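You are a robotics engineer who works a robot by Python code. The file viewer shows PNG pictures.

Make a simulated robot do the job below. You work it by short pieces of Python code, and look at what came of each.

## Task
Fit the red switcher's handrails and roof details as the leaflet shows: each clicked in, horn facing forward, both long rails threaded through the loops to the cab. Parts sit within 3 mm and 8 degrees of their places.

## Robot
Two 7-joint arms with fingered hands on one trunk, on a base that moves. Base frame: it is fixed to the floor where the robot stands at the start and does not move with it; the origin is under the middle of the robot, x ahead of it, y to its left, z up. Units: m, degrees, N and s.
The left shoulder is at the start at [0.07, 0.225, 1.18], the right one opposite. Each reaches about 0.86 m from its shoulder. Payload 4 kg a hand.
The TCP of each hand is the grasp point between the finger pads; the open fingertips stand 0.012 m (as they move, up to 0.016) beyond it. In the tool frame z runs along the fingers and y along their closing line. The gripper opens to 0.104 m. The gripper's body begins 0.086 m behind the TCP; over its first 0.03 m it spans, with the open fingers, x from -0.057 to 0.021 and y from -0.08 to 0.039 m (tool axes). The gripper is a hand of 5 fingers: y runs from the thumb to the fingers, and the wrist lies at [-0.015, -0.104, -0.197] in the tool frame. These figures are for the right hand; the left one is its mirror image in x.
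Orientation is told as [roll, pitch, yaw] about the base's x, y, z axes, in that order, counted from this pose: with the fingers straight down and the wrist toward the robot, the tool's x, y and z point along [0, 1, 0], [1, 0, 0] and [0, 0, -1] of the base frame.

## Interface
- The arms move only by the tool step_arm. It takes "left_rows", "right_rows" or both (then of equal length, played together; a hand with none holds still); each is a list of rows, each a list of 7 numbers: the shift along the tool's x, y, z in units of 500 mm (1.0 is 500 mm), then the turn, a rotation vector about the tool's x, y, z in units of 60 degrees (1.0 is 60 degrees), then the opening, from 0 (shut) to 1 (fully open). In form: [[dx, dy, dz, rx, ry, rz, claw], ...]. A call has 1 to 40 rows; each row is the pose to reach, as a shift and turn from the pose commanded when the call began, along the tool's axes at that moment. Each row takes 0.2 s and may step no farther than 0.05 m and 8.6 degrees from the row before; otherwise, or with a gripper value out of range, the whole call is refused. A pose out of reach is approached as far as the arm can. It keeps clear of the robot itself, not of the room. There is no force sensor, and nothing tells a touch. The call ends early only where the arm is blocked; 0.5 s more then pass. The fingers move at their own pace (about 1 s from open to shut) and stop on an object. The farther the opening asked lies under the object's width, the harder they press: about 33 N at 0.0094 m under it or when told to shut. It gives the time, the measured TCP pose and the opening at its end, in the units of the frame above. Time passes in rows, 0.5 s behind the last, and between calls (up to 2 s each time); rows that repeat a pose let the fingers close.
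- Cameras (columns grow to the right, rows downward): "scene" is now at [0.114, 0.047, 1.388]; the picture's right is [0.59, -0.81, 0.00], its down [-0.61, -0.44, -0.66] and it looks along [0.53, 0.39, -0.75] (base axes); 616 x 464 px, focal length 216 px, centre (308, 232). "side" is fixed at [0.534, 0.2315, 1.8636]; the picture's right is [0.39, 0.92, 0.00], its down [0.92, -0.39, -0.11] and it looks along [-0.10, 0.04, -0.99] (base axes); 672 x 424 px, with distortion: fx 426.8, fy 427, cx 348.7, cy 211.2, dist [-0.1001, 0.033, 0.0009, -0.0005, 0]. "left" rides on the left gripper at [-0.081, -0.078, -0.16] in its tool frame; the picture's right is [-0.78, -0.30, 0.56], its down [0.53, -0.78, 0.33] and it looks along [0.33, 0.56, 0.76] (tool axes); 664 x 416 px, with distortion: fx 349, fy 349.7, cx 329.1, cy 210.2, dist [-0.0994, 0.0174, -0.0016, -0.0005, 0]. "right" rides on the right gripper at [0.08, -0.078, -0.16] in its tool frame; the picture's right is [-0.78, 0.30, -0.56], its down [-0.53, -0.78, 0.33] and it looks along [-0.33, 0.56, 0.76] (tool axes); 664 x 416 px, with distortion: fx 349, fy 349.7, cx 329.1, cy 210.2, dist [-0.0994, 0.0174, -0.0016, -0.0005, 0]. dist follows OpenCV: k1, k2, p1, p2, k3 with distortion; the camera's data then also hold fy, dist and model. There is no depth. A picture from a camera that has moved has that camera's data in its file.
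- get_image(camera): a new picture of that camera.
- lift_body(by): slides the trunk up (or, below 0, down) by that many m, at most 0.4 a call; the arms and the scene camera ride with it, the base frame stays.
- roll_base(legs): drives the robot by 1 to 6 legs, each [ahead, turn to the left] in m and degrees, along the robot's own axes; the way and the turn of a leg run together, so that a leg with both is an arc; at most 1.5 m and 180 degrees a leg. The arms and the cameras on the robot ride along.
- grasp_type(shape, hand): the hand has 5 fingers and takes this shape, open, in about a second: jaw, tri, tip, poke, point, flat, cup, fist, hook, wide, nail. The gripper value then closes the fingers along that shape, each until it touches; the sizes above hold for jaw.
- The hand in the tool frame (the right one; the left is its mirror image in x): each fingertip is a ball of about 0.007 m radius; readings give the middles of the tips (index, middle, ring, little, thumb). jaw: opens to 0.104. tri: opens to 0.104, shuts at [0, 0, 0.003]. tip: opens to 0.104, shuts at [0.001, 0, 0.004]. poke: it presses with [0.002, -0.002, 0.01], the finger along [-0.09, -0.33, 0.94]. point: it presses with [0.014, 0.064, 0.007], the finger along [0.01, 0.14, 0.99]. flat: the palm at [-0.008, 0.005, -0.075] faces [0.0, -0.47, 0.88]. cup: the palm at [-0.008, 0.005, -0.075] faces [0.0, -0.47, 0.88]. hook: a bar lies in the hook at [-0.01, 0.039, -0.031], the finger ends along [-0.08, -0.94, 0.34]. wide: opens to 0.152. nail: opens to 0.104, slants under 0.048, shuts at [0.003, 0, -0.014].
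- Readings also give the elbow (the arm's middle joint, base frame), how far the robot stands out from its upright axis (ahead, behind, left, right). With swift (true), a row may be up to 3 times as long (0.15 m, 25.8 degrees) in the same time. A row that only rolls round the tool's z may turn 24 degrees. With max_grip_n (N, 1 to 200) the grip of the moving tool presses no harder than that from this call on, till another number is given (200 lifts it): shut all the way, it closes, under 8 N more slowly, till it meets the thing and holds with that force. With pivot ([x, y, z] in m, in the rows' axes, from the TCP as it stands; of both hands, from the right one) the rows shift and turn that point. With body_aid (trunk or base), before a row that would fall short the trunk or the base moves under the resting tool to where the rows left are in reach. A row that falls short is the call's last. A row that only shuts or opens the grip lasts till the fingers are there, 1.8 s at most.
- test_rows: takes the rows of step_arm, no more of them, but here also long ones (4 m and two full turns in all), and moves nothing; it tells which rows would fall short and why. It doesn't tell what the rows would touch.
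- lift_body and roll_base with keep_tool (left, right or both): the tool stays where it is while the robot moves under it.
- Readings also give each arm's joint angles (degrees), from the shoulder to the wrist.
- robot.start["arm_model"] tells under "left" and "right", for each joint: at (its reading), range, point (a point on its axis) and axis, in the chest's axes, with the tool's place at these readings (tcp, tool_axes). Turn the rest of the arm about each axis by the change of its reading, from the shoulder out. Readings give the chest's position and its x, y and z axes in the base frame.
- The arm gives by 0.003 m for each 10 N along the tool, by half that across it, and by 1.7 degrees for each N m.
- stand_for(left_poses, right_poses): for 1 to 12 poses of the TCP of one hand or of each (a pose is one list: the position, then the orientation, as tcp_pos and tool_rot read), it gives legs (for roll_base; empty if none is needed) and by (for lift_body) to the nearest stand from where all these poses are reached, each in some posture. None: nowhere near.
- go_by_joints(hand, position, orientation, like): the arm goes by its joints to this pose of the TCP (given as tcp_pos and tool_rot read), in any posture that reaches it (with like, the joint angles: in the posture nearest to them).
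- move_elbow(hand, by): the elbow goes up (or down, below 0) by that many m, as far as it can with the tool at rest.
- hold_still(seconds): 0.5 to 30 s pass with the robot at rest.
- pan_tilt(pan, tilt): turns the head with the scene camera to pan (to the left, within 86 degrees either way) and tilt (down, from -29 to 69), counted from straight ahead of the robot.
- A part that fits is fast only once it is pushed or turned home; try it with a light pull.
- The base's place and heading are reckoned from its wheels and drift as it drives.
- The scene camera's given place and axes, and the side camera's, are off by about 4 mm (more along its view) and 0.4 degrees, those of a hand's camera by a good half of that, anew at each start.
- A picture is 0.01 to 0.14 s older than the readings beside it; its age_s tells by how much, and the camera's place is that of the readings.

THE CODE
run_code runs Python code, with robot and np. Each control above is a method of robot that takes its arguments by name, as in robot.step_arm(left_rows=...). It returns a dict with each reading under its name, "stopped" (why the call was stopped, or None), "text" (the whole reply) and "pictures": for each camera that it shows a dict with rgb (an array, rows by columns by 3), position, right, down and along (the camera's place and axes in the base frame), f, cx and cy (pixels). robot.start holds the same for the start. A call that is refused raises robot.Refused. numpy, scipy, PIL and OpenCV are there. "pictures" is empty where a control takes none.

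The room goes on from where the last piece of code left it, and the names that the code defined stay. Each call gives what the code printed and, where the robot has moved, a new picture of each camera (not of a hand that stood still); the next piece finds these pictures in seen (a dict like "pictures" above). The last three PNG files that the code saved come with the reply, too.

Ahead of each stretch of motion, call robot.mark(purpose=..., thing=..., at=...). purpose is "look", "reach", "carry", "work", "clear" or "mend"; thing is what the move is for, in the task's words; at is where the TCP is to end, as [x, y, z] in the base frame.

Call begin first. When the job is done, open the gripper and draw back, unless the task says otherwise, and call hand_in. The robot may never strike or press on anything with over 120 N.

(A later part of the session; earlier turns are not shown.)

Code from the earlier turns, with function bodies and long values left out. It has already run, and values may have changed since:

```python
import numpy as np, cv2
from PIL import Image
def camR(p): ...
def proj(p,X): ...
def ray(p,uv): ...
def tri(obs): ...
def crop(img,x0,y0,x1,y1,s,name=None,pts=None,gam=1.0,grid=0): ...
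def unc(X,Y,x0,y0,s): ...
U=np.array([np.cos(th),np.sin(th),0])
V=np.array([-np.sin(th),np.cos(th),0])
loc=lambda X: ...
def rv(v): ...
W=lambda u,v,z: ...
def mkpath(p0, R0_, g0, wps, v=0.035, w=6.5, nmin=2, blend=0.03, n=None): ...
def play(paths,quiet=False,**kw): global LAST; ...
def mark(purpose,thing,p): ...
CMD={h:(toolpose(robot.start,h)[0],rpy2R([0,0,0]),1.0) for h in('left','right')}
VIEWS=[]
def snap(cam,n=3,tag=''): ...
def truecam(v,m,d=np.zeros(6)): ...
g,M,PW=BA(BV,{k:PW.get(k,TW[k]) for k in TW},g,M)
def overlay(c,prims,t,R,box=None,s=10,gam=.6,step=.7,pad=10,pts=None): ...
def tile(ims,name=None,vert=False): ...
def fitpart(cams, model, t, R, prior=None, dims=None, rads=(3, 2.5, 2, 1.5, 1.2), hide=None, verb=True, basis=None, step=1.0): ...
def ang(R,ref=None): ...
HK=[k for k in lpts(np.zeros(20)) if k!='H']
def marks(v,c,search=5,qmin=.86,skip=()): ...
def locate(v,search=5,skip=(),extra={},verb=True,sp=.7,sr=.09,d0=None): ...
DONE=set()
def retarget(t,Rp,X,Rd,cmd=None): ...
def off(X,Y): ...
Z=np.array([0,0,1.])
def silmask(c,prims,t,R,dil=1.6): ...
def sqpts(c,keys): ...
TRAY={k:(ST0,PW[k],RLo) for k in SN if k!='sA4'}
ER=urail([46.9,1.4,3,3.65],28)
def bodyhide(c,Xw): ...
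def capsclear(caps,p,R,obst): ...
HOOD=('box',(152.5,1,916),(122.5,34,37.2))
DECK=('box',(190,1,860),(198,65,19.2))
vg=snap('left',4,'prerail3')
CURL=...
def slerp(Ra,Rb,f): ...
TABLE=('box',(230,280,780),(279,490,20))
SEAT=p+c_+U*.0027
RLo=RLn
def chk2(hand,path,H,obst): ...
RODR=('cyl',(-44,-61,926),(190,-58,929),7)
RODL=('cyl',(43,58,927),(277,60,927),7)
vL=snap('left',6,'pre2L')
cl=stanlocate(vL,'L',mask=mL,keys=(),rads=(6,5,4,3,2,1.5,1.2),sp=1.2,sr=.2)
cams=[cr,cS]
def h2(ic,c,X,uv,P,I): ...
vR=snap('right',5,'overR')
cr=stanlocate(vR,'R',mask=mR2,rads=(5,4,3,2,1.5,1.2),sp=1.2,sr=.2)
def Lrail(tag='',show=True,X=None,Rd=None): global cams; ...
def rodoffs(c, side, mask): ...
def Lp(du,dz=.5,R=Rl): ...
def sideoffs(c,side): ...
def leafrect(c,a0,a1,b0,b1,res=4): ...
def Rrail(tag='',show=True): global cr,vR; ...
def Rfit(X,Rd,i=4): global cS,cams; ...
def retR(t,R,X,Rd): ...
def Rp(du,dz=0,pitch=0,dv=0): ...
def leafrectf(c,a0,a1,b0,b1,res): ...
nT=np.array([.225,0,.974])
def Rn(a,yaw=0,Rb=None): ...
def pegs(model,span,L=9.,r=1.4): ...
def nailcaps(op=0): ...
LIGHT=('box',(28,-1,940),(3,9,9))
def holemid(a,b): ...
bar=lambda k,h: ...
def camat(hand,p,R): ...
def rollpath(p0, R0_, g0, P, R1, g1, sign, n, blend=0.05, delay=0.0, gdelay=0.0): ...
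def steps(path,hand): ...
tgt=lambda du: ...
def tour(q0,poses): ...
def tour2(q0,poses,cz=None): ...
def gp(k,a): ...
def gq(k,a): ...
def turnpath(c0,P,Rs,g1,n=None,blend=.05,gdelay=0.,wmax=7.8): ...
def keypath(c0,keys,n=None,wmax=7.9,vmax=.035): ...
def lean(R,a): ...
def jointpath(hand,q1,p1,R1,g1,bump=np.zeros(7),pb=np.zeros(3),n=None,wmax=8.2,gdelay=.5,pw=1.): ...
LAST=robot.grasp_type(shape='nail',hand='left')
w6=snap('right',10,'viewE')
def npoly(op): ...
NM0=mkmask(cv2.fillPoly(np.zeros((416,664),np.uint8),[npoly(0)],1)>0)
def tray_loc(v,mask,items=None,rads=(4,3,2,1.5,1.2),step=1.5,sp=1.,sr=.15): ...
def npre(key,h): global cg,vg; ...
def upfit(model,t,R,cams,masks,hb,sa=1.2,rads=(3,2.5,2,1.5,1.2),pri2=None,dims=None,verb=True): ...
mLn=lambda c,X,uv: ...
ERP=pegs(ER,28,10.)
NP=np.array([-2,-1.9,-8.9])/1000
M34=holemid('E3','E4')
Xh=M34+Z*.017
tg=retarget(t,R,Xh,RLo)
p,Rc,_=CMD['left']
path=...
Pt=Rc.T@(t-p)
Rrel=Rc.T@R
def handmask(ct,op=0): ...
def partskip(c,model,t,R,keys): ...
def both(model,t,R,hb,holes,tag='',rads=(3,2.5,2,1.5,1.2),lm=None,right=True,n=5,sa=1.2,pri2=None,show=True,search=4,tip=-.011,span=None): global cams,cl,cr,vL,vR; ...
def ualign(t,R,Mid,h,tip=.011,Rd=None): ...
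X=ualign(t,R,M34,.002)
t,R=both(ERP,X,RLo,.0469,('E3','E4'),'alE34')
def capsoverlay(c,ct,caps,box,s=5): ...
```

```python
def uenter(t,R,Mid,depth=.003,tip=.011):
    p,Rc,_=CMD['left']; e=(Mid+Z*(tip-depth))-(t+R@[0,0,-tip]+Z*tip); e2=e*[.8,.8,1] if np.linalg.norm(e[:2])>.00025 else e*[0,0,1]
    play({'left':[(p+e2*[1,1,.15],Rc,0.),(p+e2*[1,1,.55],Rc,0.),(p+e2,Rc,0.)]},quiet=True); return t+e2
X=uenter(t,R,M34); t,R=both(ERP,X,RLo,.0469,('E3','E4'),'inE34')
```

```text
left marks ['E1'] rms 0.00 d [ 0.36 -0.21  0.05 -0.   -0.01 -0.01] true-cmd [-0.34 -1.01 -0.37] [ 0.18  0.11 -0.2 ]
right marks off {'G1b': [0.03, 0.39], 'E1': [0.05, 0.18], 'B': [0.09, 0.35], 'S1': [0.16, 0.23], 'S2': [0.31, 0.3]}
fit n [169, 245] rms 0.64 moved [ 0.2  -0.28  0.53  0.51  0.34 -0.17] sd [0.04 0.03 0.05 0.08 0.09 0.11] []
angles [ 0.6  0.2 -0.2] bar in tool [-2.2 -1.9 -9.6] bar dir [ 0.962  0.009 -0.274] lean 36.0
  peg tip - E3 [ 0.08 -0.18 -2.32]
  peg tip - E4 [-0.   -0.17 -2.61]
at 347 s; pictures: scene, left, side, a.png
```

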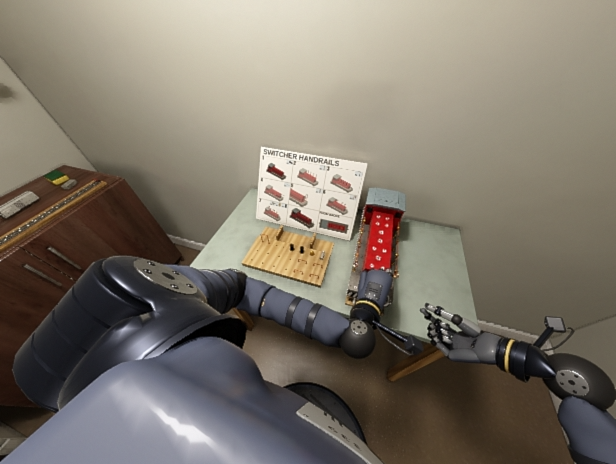

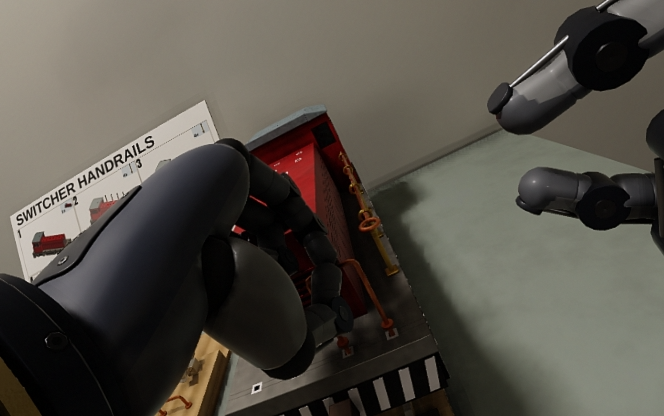

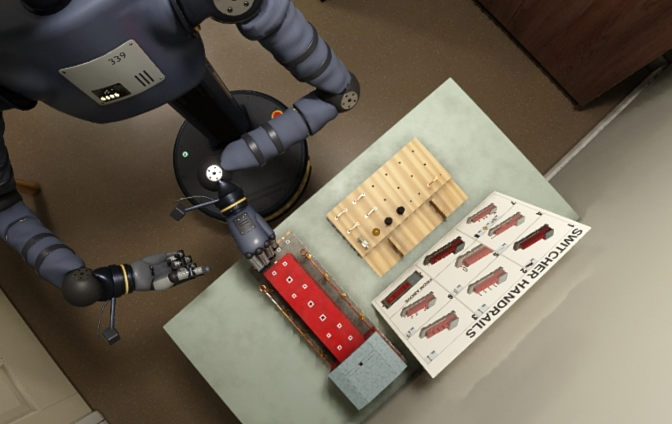

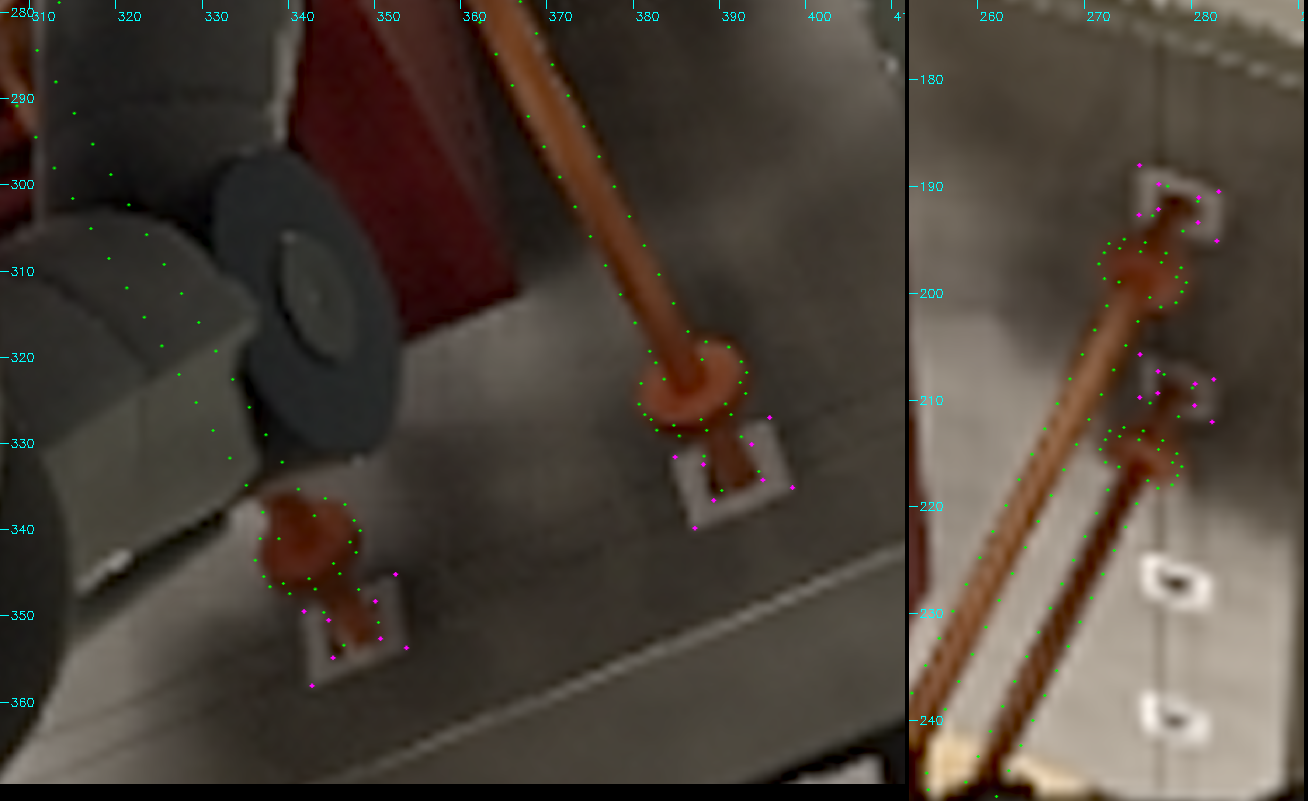

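```python
def upress(t,R,Mid,extra=.0035,seat=.001,du=.001):
    global SEAT
    p,Rc,_=CMD['left']; dz=(Mid+Z*seat-t)[2]; SEAT=p+Z*dz
    rows=[(p+Z*dz*f,Rc,0.) for f in(.25,.6,.9)]+[(SEAT-Z*extra*f+U*du*f,Rc,0.) for f in(.35,.75,1,1)]
    play({'left':rows},quiet=True)
mark('work','first end rail: press it home',CMD['left'][0]-Z*.0075)
upress(t,R,M34)
w6=snap('right',8,'viewE'); cw=locate(w6,search=3,sp=1.2,sr=.2,skip=['E2','E3','E4','G1a'])
t,R=both(ER,M34+Z*.001,RLo,.0469,('E3','E4'),'prE34',sa=2.5); print((np.array(LAST['left_fingertips'])[[0,4]]*1000).round(1).tolist())
Image.fromarray(np.hstack([crop(cr['f32'],190,190,330,330,5.5,gam=.55),crop(cl['f32'],270,215,410,355,5.5,gam=.5)])).save('b.png')
```

```text
right marks ['G1b', 'B', 'S1', 'S2'] rms 0.04 d [-0.19 -0.67 -0.68 -0.   -0.06 -0.02] true-cmd [-0.5  -1.63  0.02] [-0.15  0.05  0.25]
left marks ['G3b', 'E1'] rms 0.01 d [-0.71 -0.03 -0.21  0.01  0.   -0.01] true-cmd [-1.25 -0.31  2.83] [-0.08 -0.1  -0.19]
right marks off {'G1b': [-0.03, 0.03], 'B': [-0.03, -0.03], 'S1': [0.06, 0.04], 'S2': [-0.03, -0.04]}
fit n [157, 203] rms 0.70 moved [ 0.15  0.31  0.29  0.25 -0.28 -0.15] sd [0.05 0.04 0.05 0.09 0.11 0.13] []
angles [ 0.1 -0.3 -0.1] bar in tool [ -2.3  -1.8 -10.3] bar dir [ 0.962  0.007 -0.271] lean 35.7
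  peg tip - E3 [ 0.34  0.27 -9.67]
  peg tip - E4 [ 0.27  0.27 -9.74]
[[-4.9, 4.1, -13.9], [-2.3, -8.9, -15.6]]
at 348 s; pictures: scene, right, left, side, a.png, b.png
```

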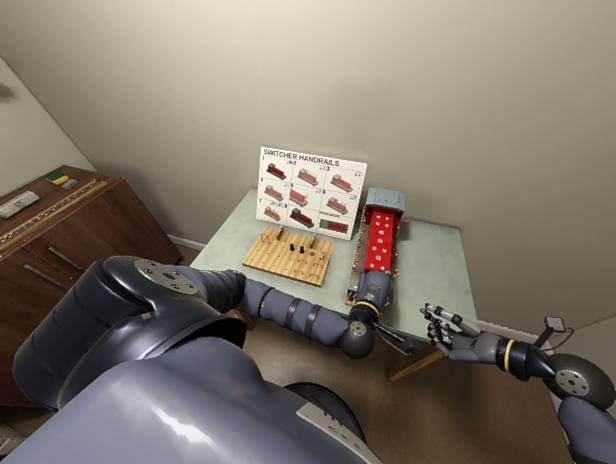

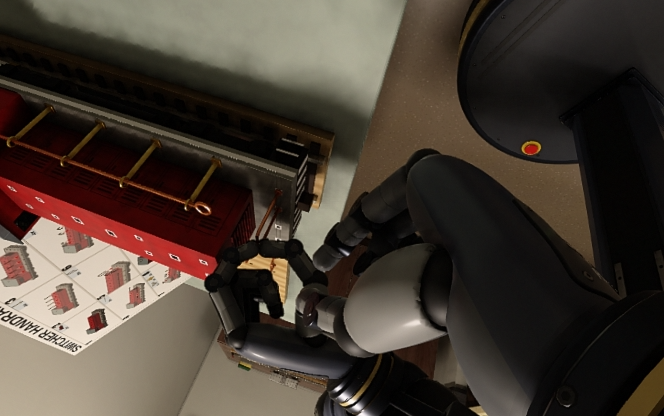

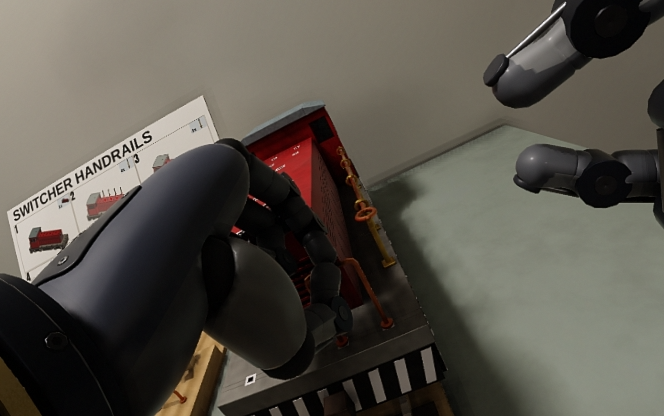

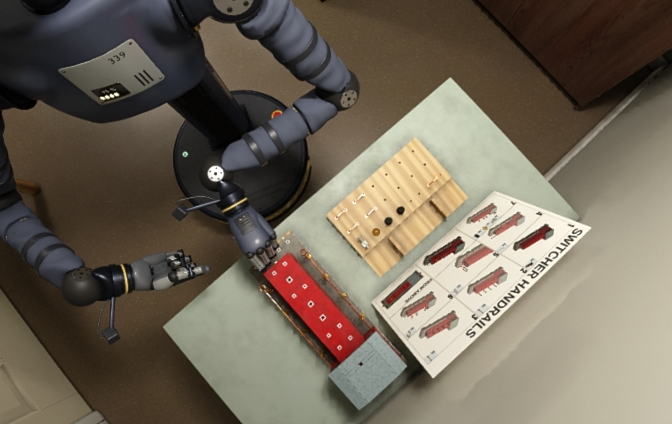

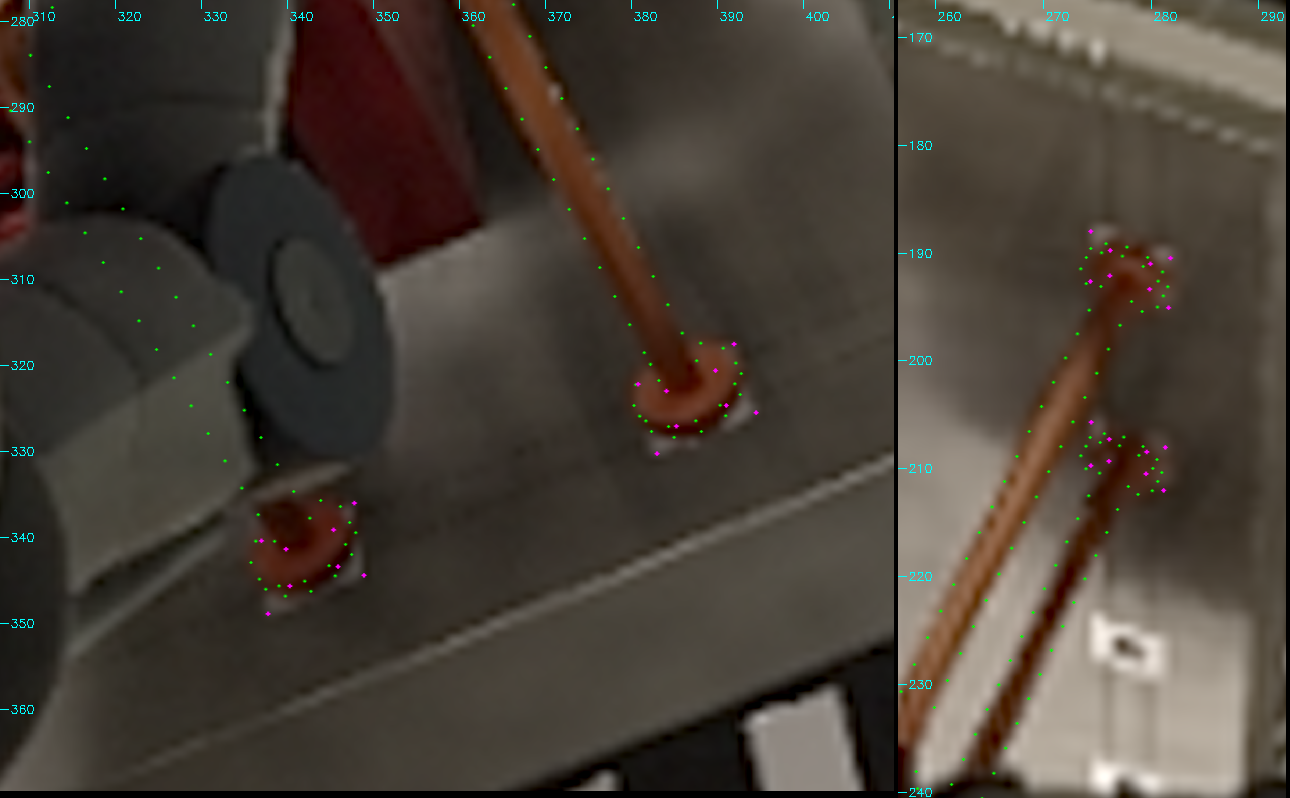

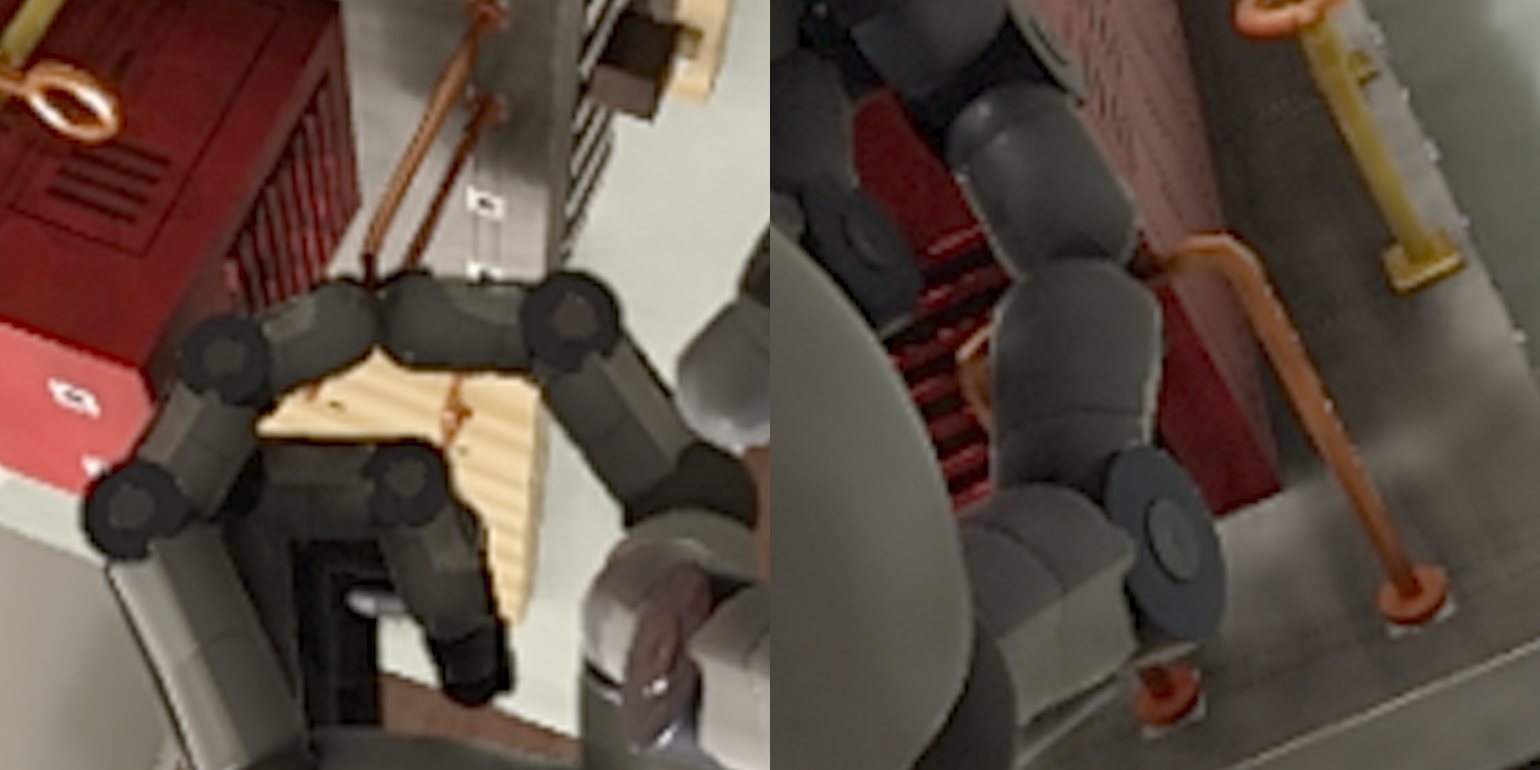

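```python
print({k:round(PW[k][2]*1000,2) for k in PW if k[0] in'AB' and len(k)==2})
def upull(by=.0022):
    p,Rc,_=CMD['left']; play({'left':[(SEAT,Rc,0.),(SEAT+Z*by,Rc,0.)]},quiet=True)
mark('work','light pull on the end rail',SEAT+Z*.0022); upull()
w6=snap('right',8,'viewE'); cw=locate(w6,search=3,sp=1.2,sr=.2,skip=['E2','E3','E4','G1a'])
t,R=both(ER,M34+Z*.0013,RLo,.0469,('E3','E4'),'plE34',sa=2.5); print((np.array(LAST['left_fingertips'])[[0,4]]*1000).round(1).tolist())
```

```text
{}
right marks ['G1b', 'G2b', 'B', 'S1', 'S2'] rms 0.06 d [-0.07 -0.47 -0.84  0.02 -0.14 -0.05] true-cmd [ 0.26 -1.42 -0.56] [-0.1   0.05  0.15]
left marks ['G3b', 'G4b'] rms 0.10 d [ 0.29 -1.03 -0.46  0.02 -0.02 -0.1 ] true-cmd [ 0.82  0.39 -2.81] [ 0.33  0.13 -0.2 ]
right marks off {'G1b': [-0.0, 0.04], 'G2b': [-0.07, -0.03], 'E2': [0.08, -0.28], 'B': [0.02, 0.03], 'S1': [-0.07, -0.1], 'S2': [0.07, 0.01]}
fit n [152, 197] rms 0.75 moved [ 0.27  0.74  0.12  0.18 -0.67 -0.12] sd [0.05 0.04 0.05 0.1  0.11 0.13] []
angles [-0.  -0.7 -0.1] bar in tool [ -2.6  -2.7 -10.9] bar dir [ 0.965 -0.    -0.263] lean 35.1
  peg tip - E3 [ 0.66  0.6  -9.59]
  peg tip - E4 [ 0.6   0.6  -9.56]
[[-3.9, 4.2, -12.0], [-2.0, -8.9, -15.3]]
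at 349 s; pictures: scene, right, side, a.png
```

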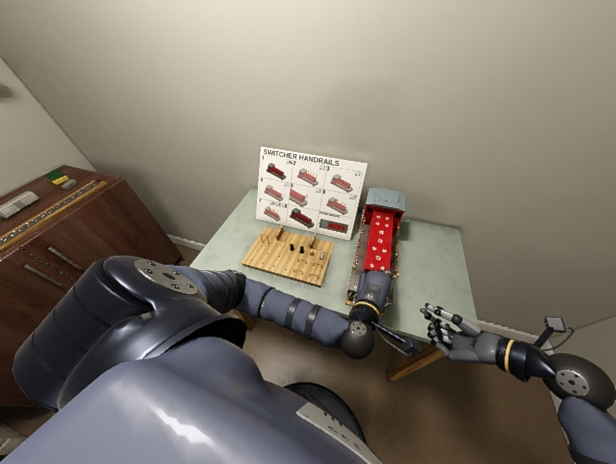

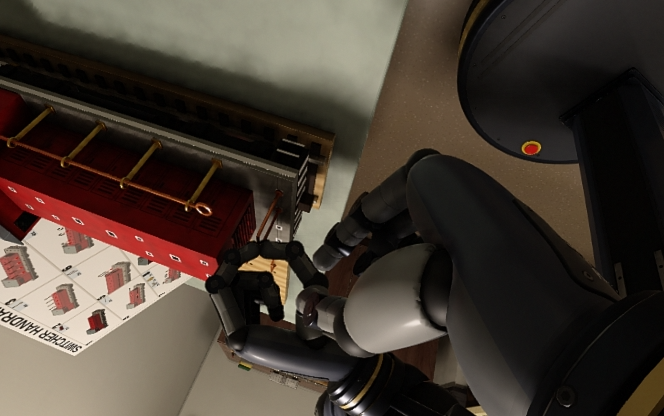

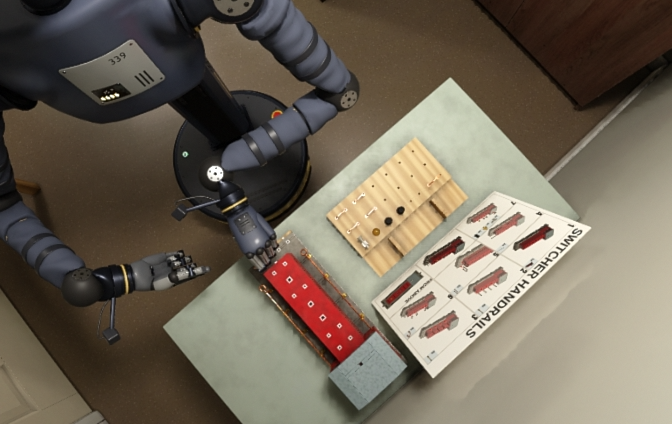

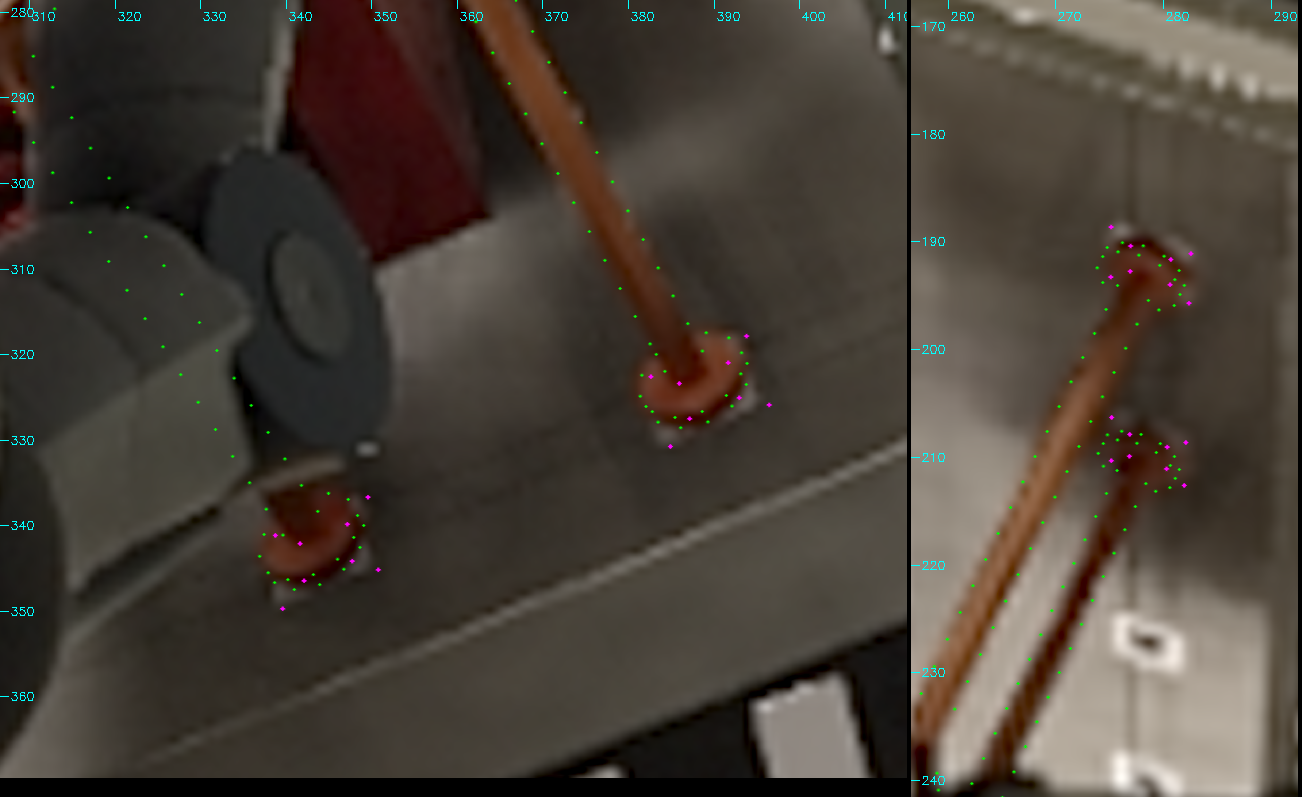

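```python
DONE.update(['E3','E4']); FIT={'E34':(ER,M34+Z*.0013,RLo)}
Rg2=Rn(36.5); pg2=bar('e2',.0469)-Rg2@NP+Z*.0006
p,Rc,_=CMD['left']; ps=SEAT+Z*.0005; nW=Rc@nT
path=[(ps,Rc,0.),(ps,Rc,.085),(ps,Rc,.085)]+mkpath(ps,Rc,.085,[(ps-nW*.028,Rc,.085),(ps-nW*.035+V*.09,Rc,.135),(W(70,300,930),Rg2,.135),(pg2-Rg2@nT*.035,Rg2,.135),(pg2,Rg2,.135)],v=.04,blend=[.012,.04,.06,.02])
print(steps(path,'left')); ok=chk2('left',path,nailcaps(5),[HOOD,DECK,TABLE,RODL,RODR]); print([(loc(a)*1000).round().astype(int).tolist() for a,b,_ in path])
```

```text
(np.float64(37.17526441503613), np.float64(0.3548147662976428))
left 21 q min [  9.  25. -75.  97. -69. -90.  93.] max [ 23.  89. -70. 134. -44. -48. 167.] end [ 11.  83. -71.  97. -69. -48. 167.] elbow [0.09 0.55 1.22] lowest elbow 0.99
  min clear [-1. 36. 54. 32. 15.]
   every row is in reach
[[11, -33, 921], [11, -33, 921], [11, -33, 921], [8, -32, 925], [1, -32, 936], [-6, -15, 945], [-7, 18, 947], [-6, 55, 948], [2, 91, 947], [13, 126, 944], [25, 162, 941], [36, 197, 938], [48, 232, 935], [59, 267, 932], [71, 302, 926], [83, 336, 916], [95, 369, 904], [106, 397, 893], [118, 406, 877], [126, 406, 866], [129, 406, 862]]
at 349 s; pictures: scene, side
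```

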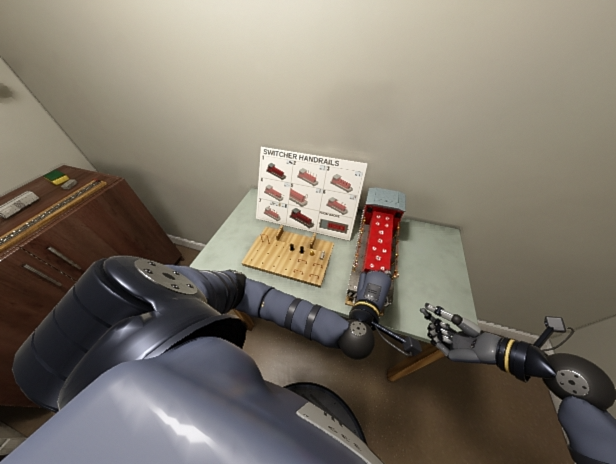

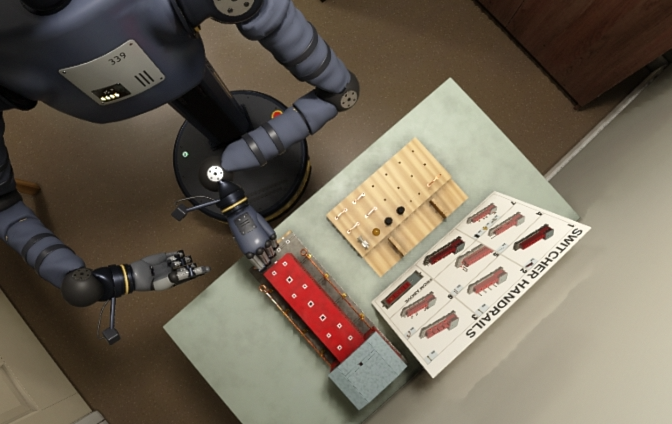

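```python
vl_=[v for v in VIEWS if v['tag']=='prE34' and v['cam']=='left'][-1]; vr_=[v for v in VIEWS if v['tag']=='prE34' and v['cam']=='right'][-1]; c1=vl_['c']; c2=vr_['c']
tt=lambda X:(c1['tR'].T@(X-c1['tp'])*1000).round(1)
X,e_=tri([(c1,unc(407,535,270,215,5.5)),(c2,unc(572,318,190,190,5.5))]); print('thumb IP hub',tt(X),e_)
def onx(c,uv,x):
    o=c1['tR'].T@(c['position']-c1['tp'])*1000; d=c1['tR'].T@ray(c,uv)[0]; return (o+d*(x-o[0])/d[0]).round(1)
for nm,q,x in(('DIP',(226,356),-10),('PIP',(128,510),-12),('thumb MCP',(715,495),-8),('mid DIP',(408,482),4)): print(nm,[onx(c2,unc(*q,190,190,5.5),x+dx).tolist() for dx in(-2,2)])
print('px/mm',c2['f']/np.linalg.norm(c2['position']-c1['tp'])/1000)
hb_=[W(30,v_,953.2) for v_ in(-34,-20,0,33)]+[W(30,-34,z_) for z_ in(900,920,940)]
Image.fromarray(crop(c2['f32'],195,205,275,295,11,gam=.5,pts=proj(c2,hb_))).save('a.png')
```

```text
thumb IP hub [ -8.6 -30.4 -22. ] [array([0.11, 0.13]), array([-0.07,  0.06])]
DIP [[-12.0, 21.2, -16.1], [-8.0, 21.3, -15.3]]
PIP [[-14.0, 39.0, -35.0], [-10.0, 39.3, -34.5]]
thumb MCP [[-10.0, -44.4, -53.9], [-6.0, -45.3, -53.6]]
mid DIP [[2.0, -1.1, -39.0], [6.0, -1.3, -38.5]]
px/mm 1.1317448735983868
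at 349 s; pictures: a.png
```

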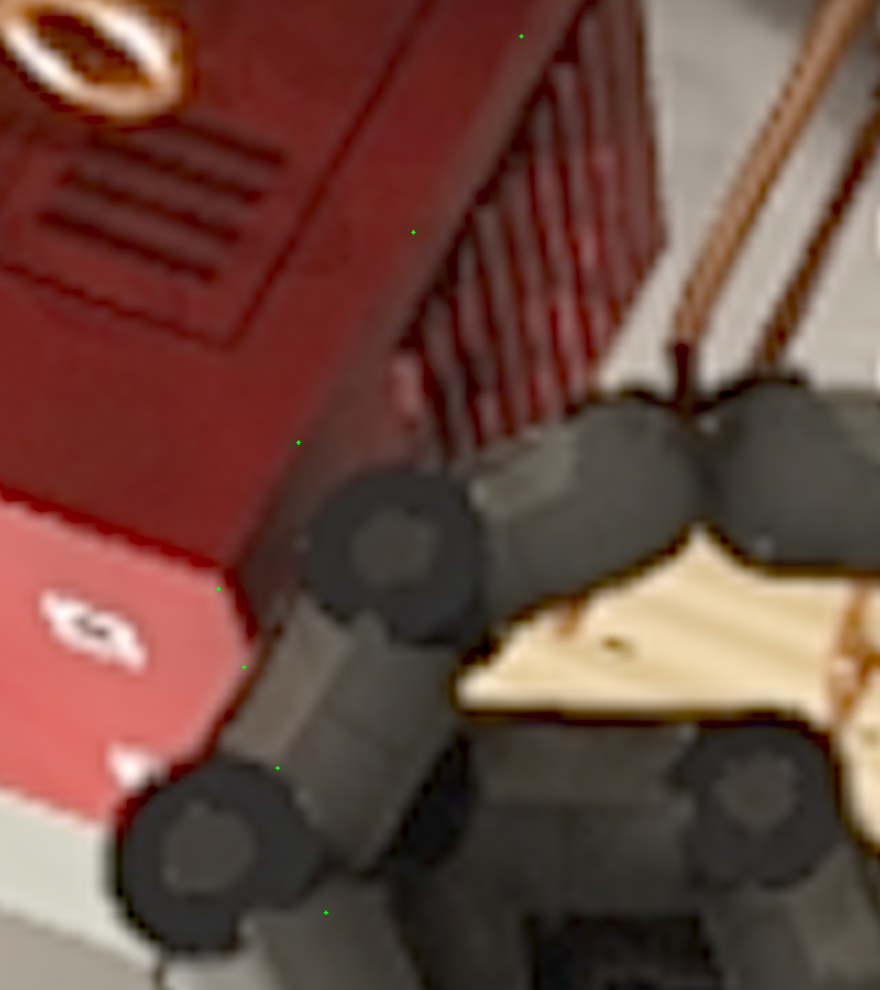

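```python
def nailcaps(op=0):
    A=lambda *a:np.array(a,float)
    I=[A(-3.5,4.5+op,-13.5),A(-3,21.3+op*.9,-15.7),A(-5,39+op*.55,-35),A(-14,33,-82)]
    T=[A(-2,-8.3-op,-15),A(-1,-30.4-op*.9,-22),A(0,-45-op*.55,-54),A(5,-35,-80),A(8,-35,-110)]
    return [(I[0],I[1],7.2),(I[1],I[2],7.2),(I[2],I[2],7.8),(I[2],I[3],9),(T[0],T[1],7.5),(T[1],T[2],8),(T[2],T[2],12),(T[2],T[3],17),(T[3],T[4],20)]+CURL
print(capsclear(nailcaps(4.4),ps,Rc,[HOOD,LIGHT]),capsclear(nailcaps(0),ps,Rc,[HOOD,LIGHT]))
mark('clear','fitted end rail',ps-nW*.028)
r=play({'left':path[:3]},quiet=True)
mark('reach','second end rail',pg2)
r=play({'left':path[3:]}); e=npre('e2',.0469)
vR=snap('right',8,'afterE34'); cr=locate(vR,search=3,sp=1.2,sr=.2,skip=['E3','E4']); w6=vR
def restfit(model,Mid,cams,z0=(.0013,.0024),mask=None):
    for z in z0:
        t,R,_=fitpart(cams,model,Mid+Z*z,RLo,rads=(1.8,1.5,1.2),verb=False,step=.6,hide=lambda ic,c,X,uv,P,I:bodyhide(c,X)|(False if mask is None else mask(uv)),prior=lambda a,b:np.r_[(a-Mid)[:2]*1000/.15,ang(b,RLo)/1.5]); print('  rest',off(t,Mid),ang(R,RLo).round(1),round(FITQ))
    return t,R
t,R=restfit(ER,M34,[cr]); tile([overlay(cr,ER,t,R,s=10,step=2.5,pts=sqpts(cr,['E3','E4']))],'b.png')
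```

```text
[-0.04250378  5.75721896] [2.57523227 5.75721896]
left t 354.6 uvz [128.  407.4 861.7] err [-0.7  0.9 -0.6] [-0.24  0.1  -0.32] w 0.0149 q [8, 83, -68, 96, -70, -48, 168]
edges 64 rms 0.46 d [ 0.24 -1.65 -0.47  0.    0.01  0.  ] true-cmd [-0.74 -0.55 -1.31]
bar in tool [-1.56 -0.92 -9.13] tips [[-3.6, 14.8, -13.7], [-3.1, -14.9, -14.5]]
right marks ['G1a', 'G1b', 'G2a', 'G2b', 'E2', 'B', 'S1', 'S2'] rms 0.10 d [-0.15 -0.82 -1.23  0.11 -0.03 -0.03] true-cmd [ 0.32 -1.12 -0.45] [-0.02  0.1   0.22]
  rest [0.1  0.01 1.06] [ 0.7 -0.3 -0.1] 248
  rest [0.1  0.01 1.07] [ 0.7 -0.3 -0.1] 248
at 355 s; pictures: scene, right, left, side, a.png, b.png
```

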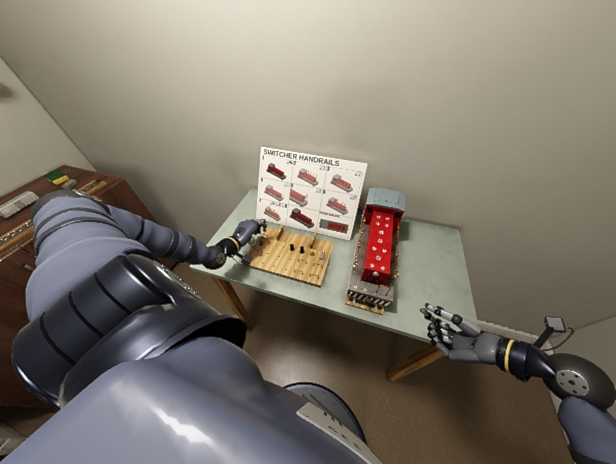

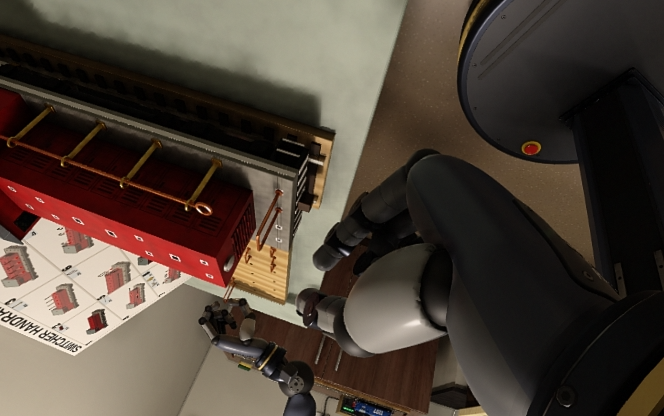

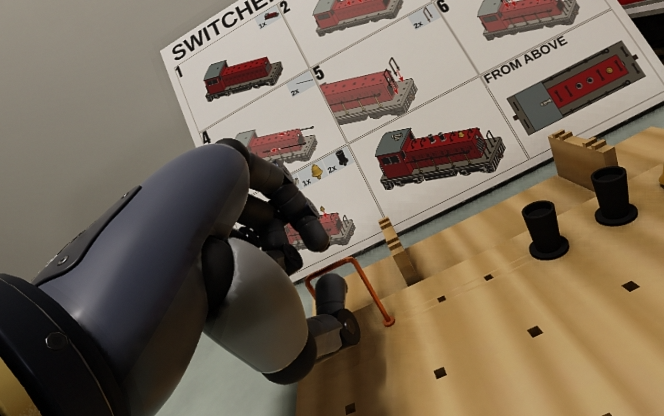

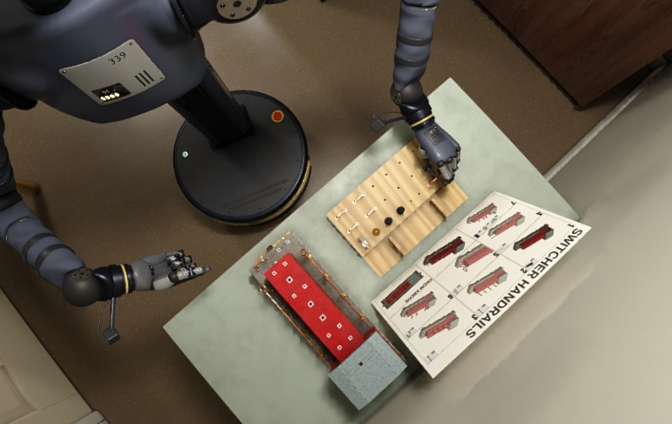

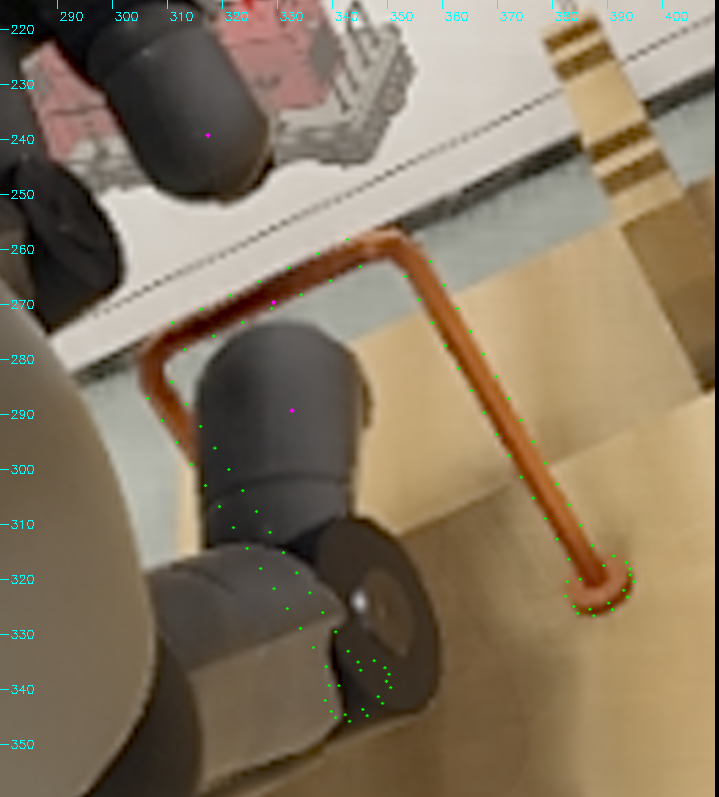

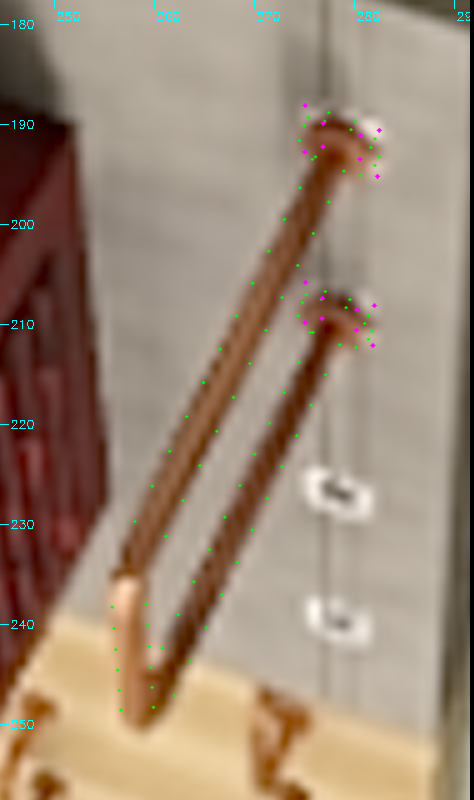

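```python
FIT['E34']=(ER,M34+Z*.001,RLo)
def ngrab(key,e,model,hb,F=5,thr=.0012):
    global vg
    p,R,g_=CMD['left']; mv=np.linalg.norm(e)>thr; p1=p+(e*.8 if mv else 0)
    play({'left':([(p1,R,g_)] if mv else [])+[(p1,R,0.),(p1,R,0.)]},max_grip_n=F,quiet=True); ft=np.array(LAST['left_fingertips'])*1000; print('tips',ft[[0,4]].round(1).tolist())
    T=TRAY.pop(key); v=snap('left',5,'shut'+key); c=truecam(v,M['left'],vg['d']); c=tray_loc(v,NM0,items=list(TRAY.values())+[T])
    t,Rp=upfit(model,T[1],T[2],[c],[mLn],hb,pri2=lambda t,R:(t-T[1])*1000/.4); print('moved in the tray',off(t,T[1]))
    tile([overlay(c,model,t,Rp,box=(280,215,410,360),s=5.5,step=2)],'b.png'); return t,Rp
t,R=ngrab('e2',e,ER,.0469)
```

```text
tips [[-3.7, 3.8, -13.3], [-3.2, -8.6, -14.3]]
edges 83 rms 0.55 d [-0.32 -0.95 -0.27  0.01  0.04  0.  ] true-cmd [-0.82 -0.71 -0.68]
fit n [157] rms 0.61 moved [ 0.07 -0.01  0.16  0.32 -0.81 -0.34] sd [0.2  0.13 0.2  0.13 0.24 0.29] []
angles [ 0.  -0.9 -0.8] bar in tool [-1.4 -1.6 -9.1] bar dir [ 0.974  0.004 -0.227] lean 35.5
moved in the tray [ 0.07 -0.03  0.16]
at 356 s; pictures: scene, right, left, side, b.png
```

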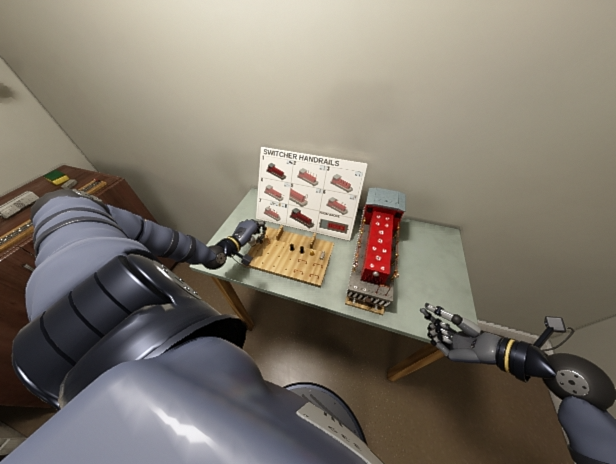

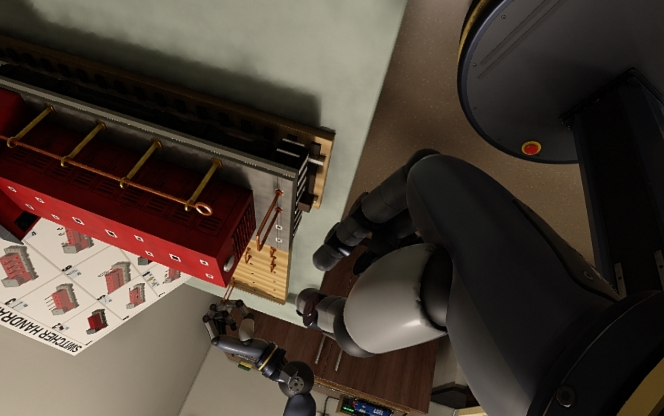

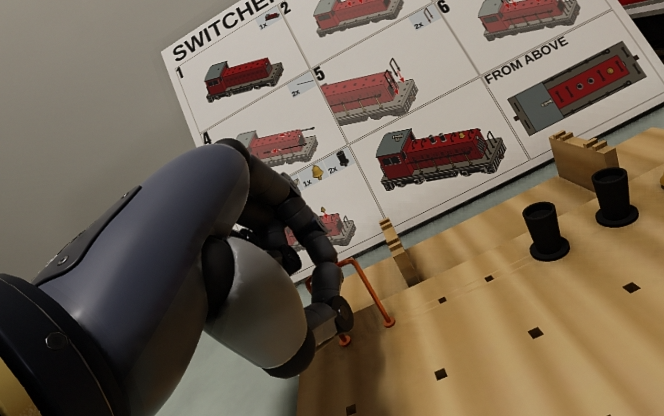

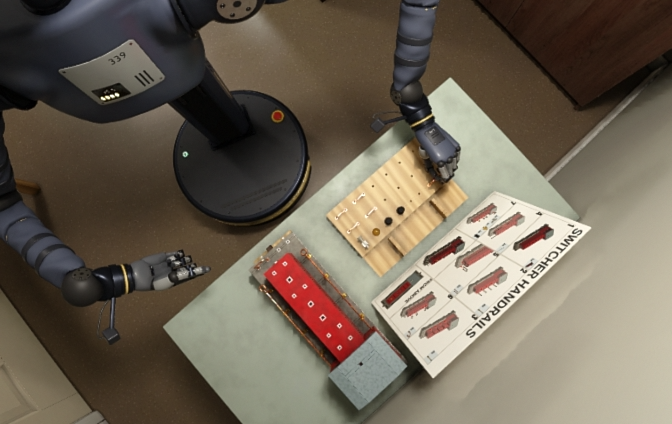

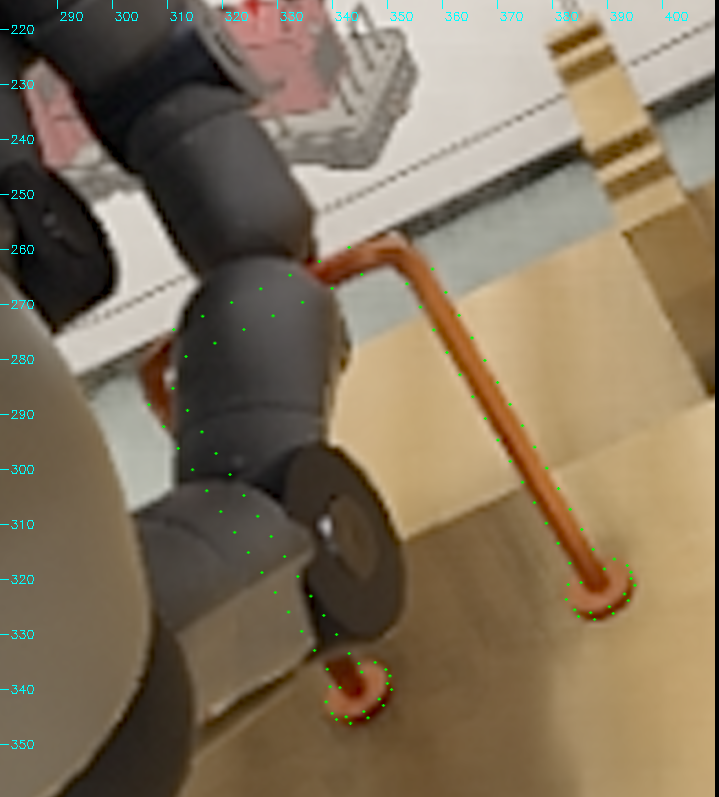

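```python
def predicted(t,R,hb,dz=-.262):
    c=VIEWS[-1]['c'] if VIEWS[-1]['cam']=='left' else vL['c']; tR_=c['tR']; b=tR_.T@R[:,1]; a=np.degrees(np.arcsin(-dz)-np.arcsin(-b[2])); D=rv(a*tR_[:,1]); B=t+R@[0,0,hb]
    return B-D@R@[0,0,hb],D@R
tp_,Rp_=predicted(t,R,.0469); M12=holemid('E1','E2'); Xh=M12+Z*.017; tg=retarget(tp_,Rp_,Xh,RLo); p,Rc,_=CMD['left']
up=[(p+Z*z/1000,Rc,0.) for z in(1.5,4.5,10,19)]
path=up+mkpath(*up[-1],[(p+Z*.07-V*.015,Rc,0),(W(25,200,965),slerp(Rc,tg[1],.6),0),(tg[0]+Z*.018-U*.006+V*.045,tg[1],0),(tg[0]+Z*.015-U*.002,tg[1],0),tg],v=.036,blend=[.03,.08,.03,.012])[1:]
Pt=Rc.T@(t-p); Rrel=Rc.T@R; print([(loc(a+b@(Pt+Rrel@[0,0,-.011]))*1000).round().astype(int).tolist() for a,b,_ in path],steps(path,'left'))
if chk2('left',path,nailcaps(0),[HOOD,DECK,TABLE,RODL,RODR]):
    mark('carry','second end rail',tg[0]-Z*.016); r=play({'left':path})
    def relocR(skip=()):
        global w6
        w6=snap('right',8,'viewR'); c=truecam(w6,M['right']); hm=handmask(dict(tp=CMD['left'][0],tR=CMD['left'][1]))
        return locate(w6,search=3,sp=1.2,sr=.2,skip=list(skip)+[k for k in HK if hm(c,PW[k][None]+Z*.001,None)[0]])
    relocR(['E1','E2'])
    t,R=both(ERP,Xh,RLo,.0469,('E1','E2'),'hovE12',rads=(4,3,2.5,2,1.5,1.2))
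```

```text
[[122, 406, 812], [122, 406, 815], [122, 406, 820], [122, 406, 829], [122, 402, 846], [121, 394, 867], [110, 370, 884], [94, 340, 889], [78, 311, 894], [62, 281, 899], [46, 251, 904], [32, 220, 907], [20, 188, 909], [11, 155, 909], [5, 121, 907], [0, 87, 904], [-1, 56, 902], [1, 33, 900], [3, 28, 890], [3, 28, 885]] (np.float64(34.13042307378604), np.float64(0.2106657716892626))
left 20 q min [  8.  36. -71.  97. -69. -86.  93.] max [ 19.  92. -66. 138. -42. -48. 167.] end [ 19.  36. -71. 126. -44. -85.  95.] elbow [0.17 0.4  1.01] lowest elbow 1.01
  min clear [ 8. 53. 55. 26. 79.]
   every row is in reach
left t 360.6 uvz [ 10.6  29.9 936.9] err [-0.1  0.5 -0.4] [ 0.12 -0.17  0.08] w 0.0001 q [21, 37, -74, 126, -43, -86, 96]
right marks ['G1a', 'G1b', 'G3a', 'B', 'S1', 'S2'] rms 0.08 d [-0.02 -1.15 -0.83  0.03 -0.04 -0.02] true-cmd [ 0.31 -1.64 -0.18] [-0.07  0.12  0.29]
left marks ['G1a', 'G1b', 'G2a', 'G2b', 'G3b', 'G4a', 'G4b', 'B', 'S1', 'S2'] rms 0.06 d [-0.5  -0.44 -0.37  0.04  0.06 -0.06] true-cmd [-0.27 -0.71 -0.78] [ 0.16 -0.07  0.05]
right marks off {'G1a': [-0.06, -0.15], 'G1b': [0.04, 0.13], 'B': [0.02, 0.06], 'S1': [-0.07, -0.11], 'S2': [0.08, 0.01]}
fit n [180, 240] rms 0.64 moved [-0.3  -0.67  0.25 -0.51  0.08  0.25] sd [0.04 0.04 0.05 0.09 0.1  0.12] []
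angles [-0.5  0.2  0.2] bar in tool [-1.7 -2.1 -9.9] bar dir [ 0.968 -0.003 -0.25 ] lean 36.0
  peg tip - E1 [-0.61 -0.63  6.14]
  peg tip - E2 [-0.48 -0.62  6.37]
at 361 s; pictures: scene, left, side, a.png
```

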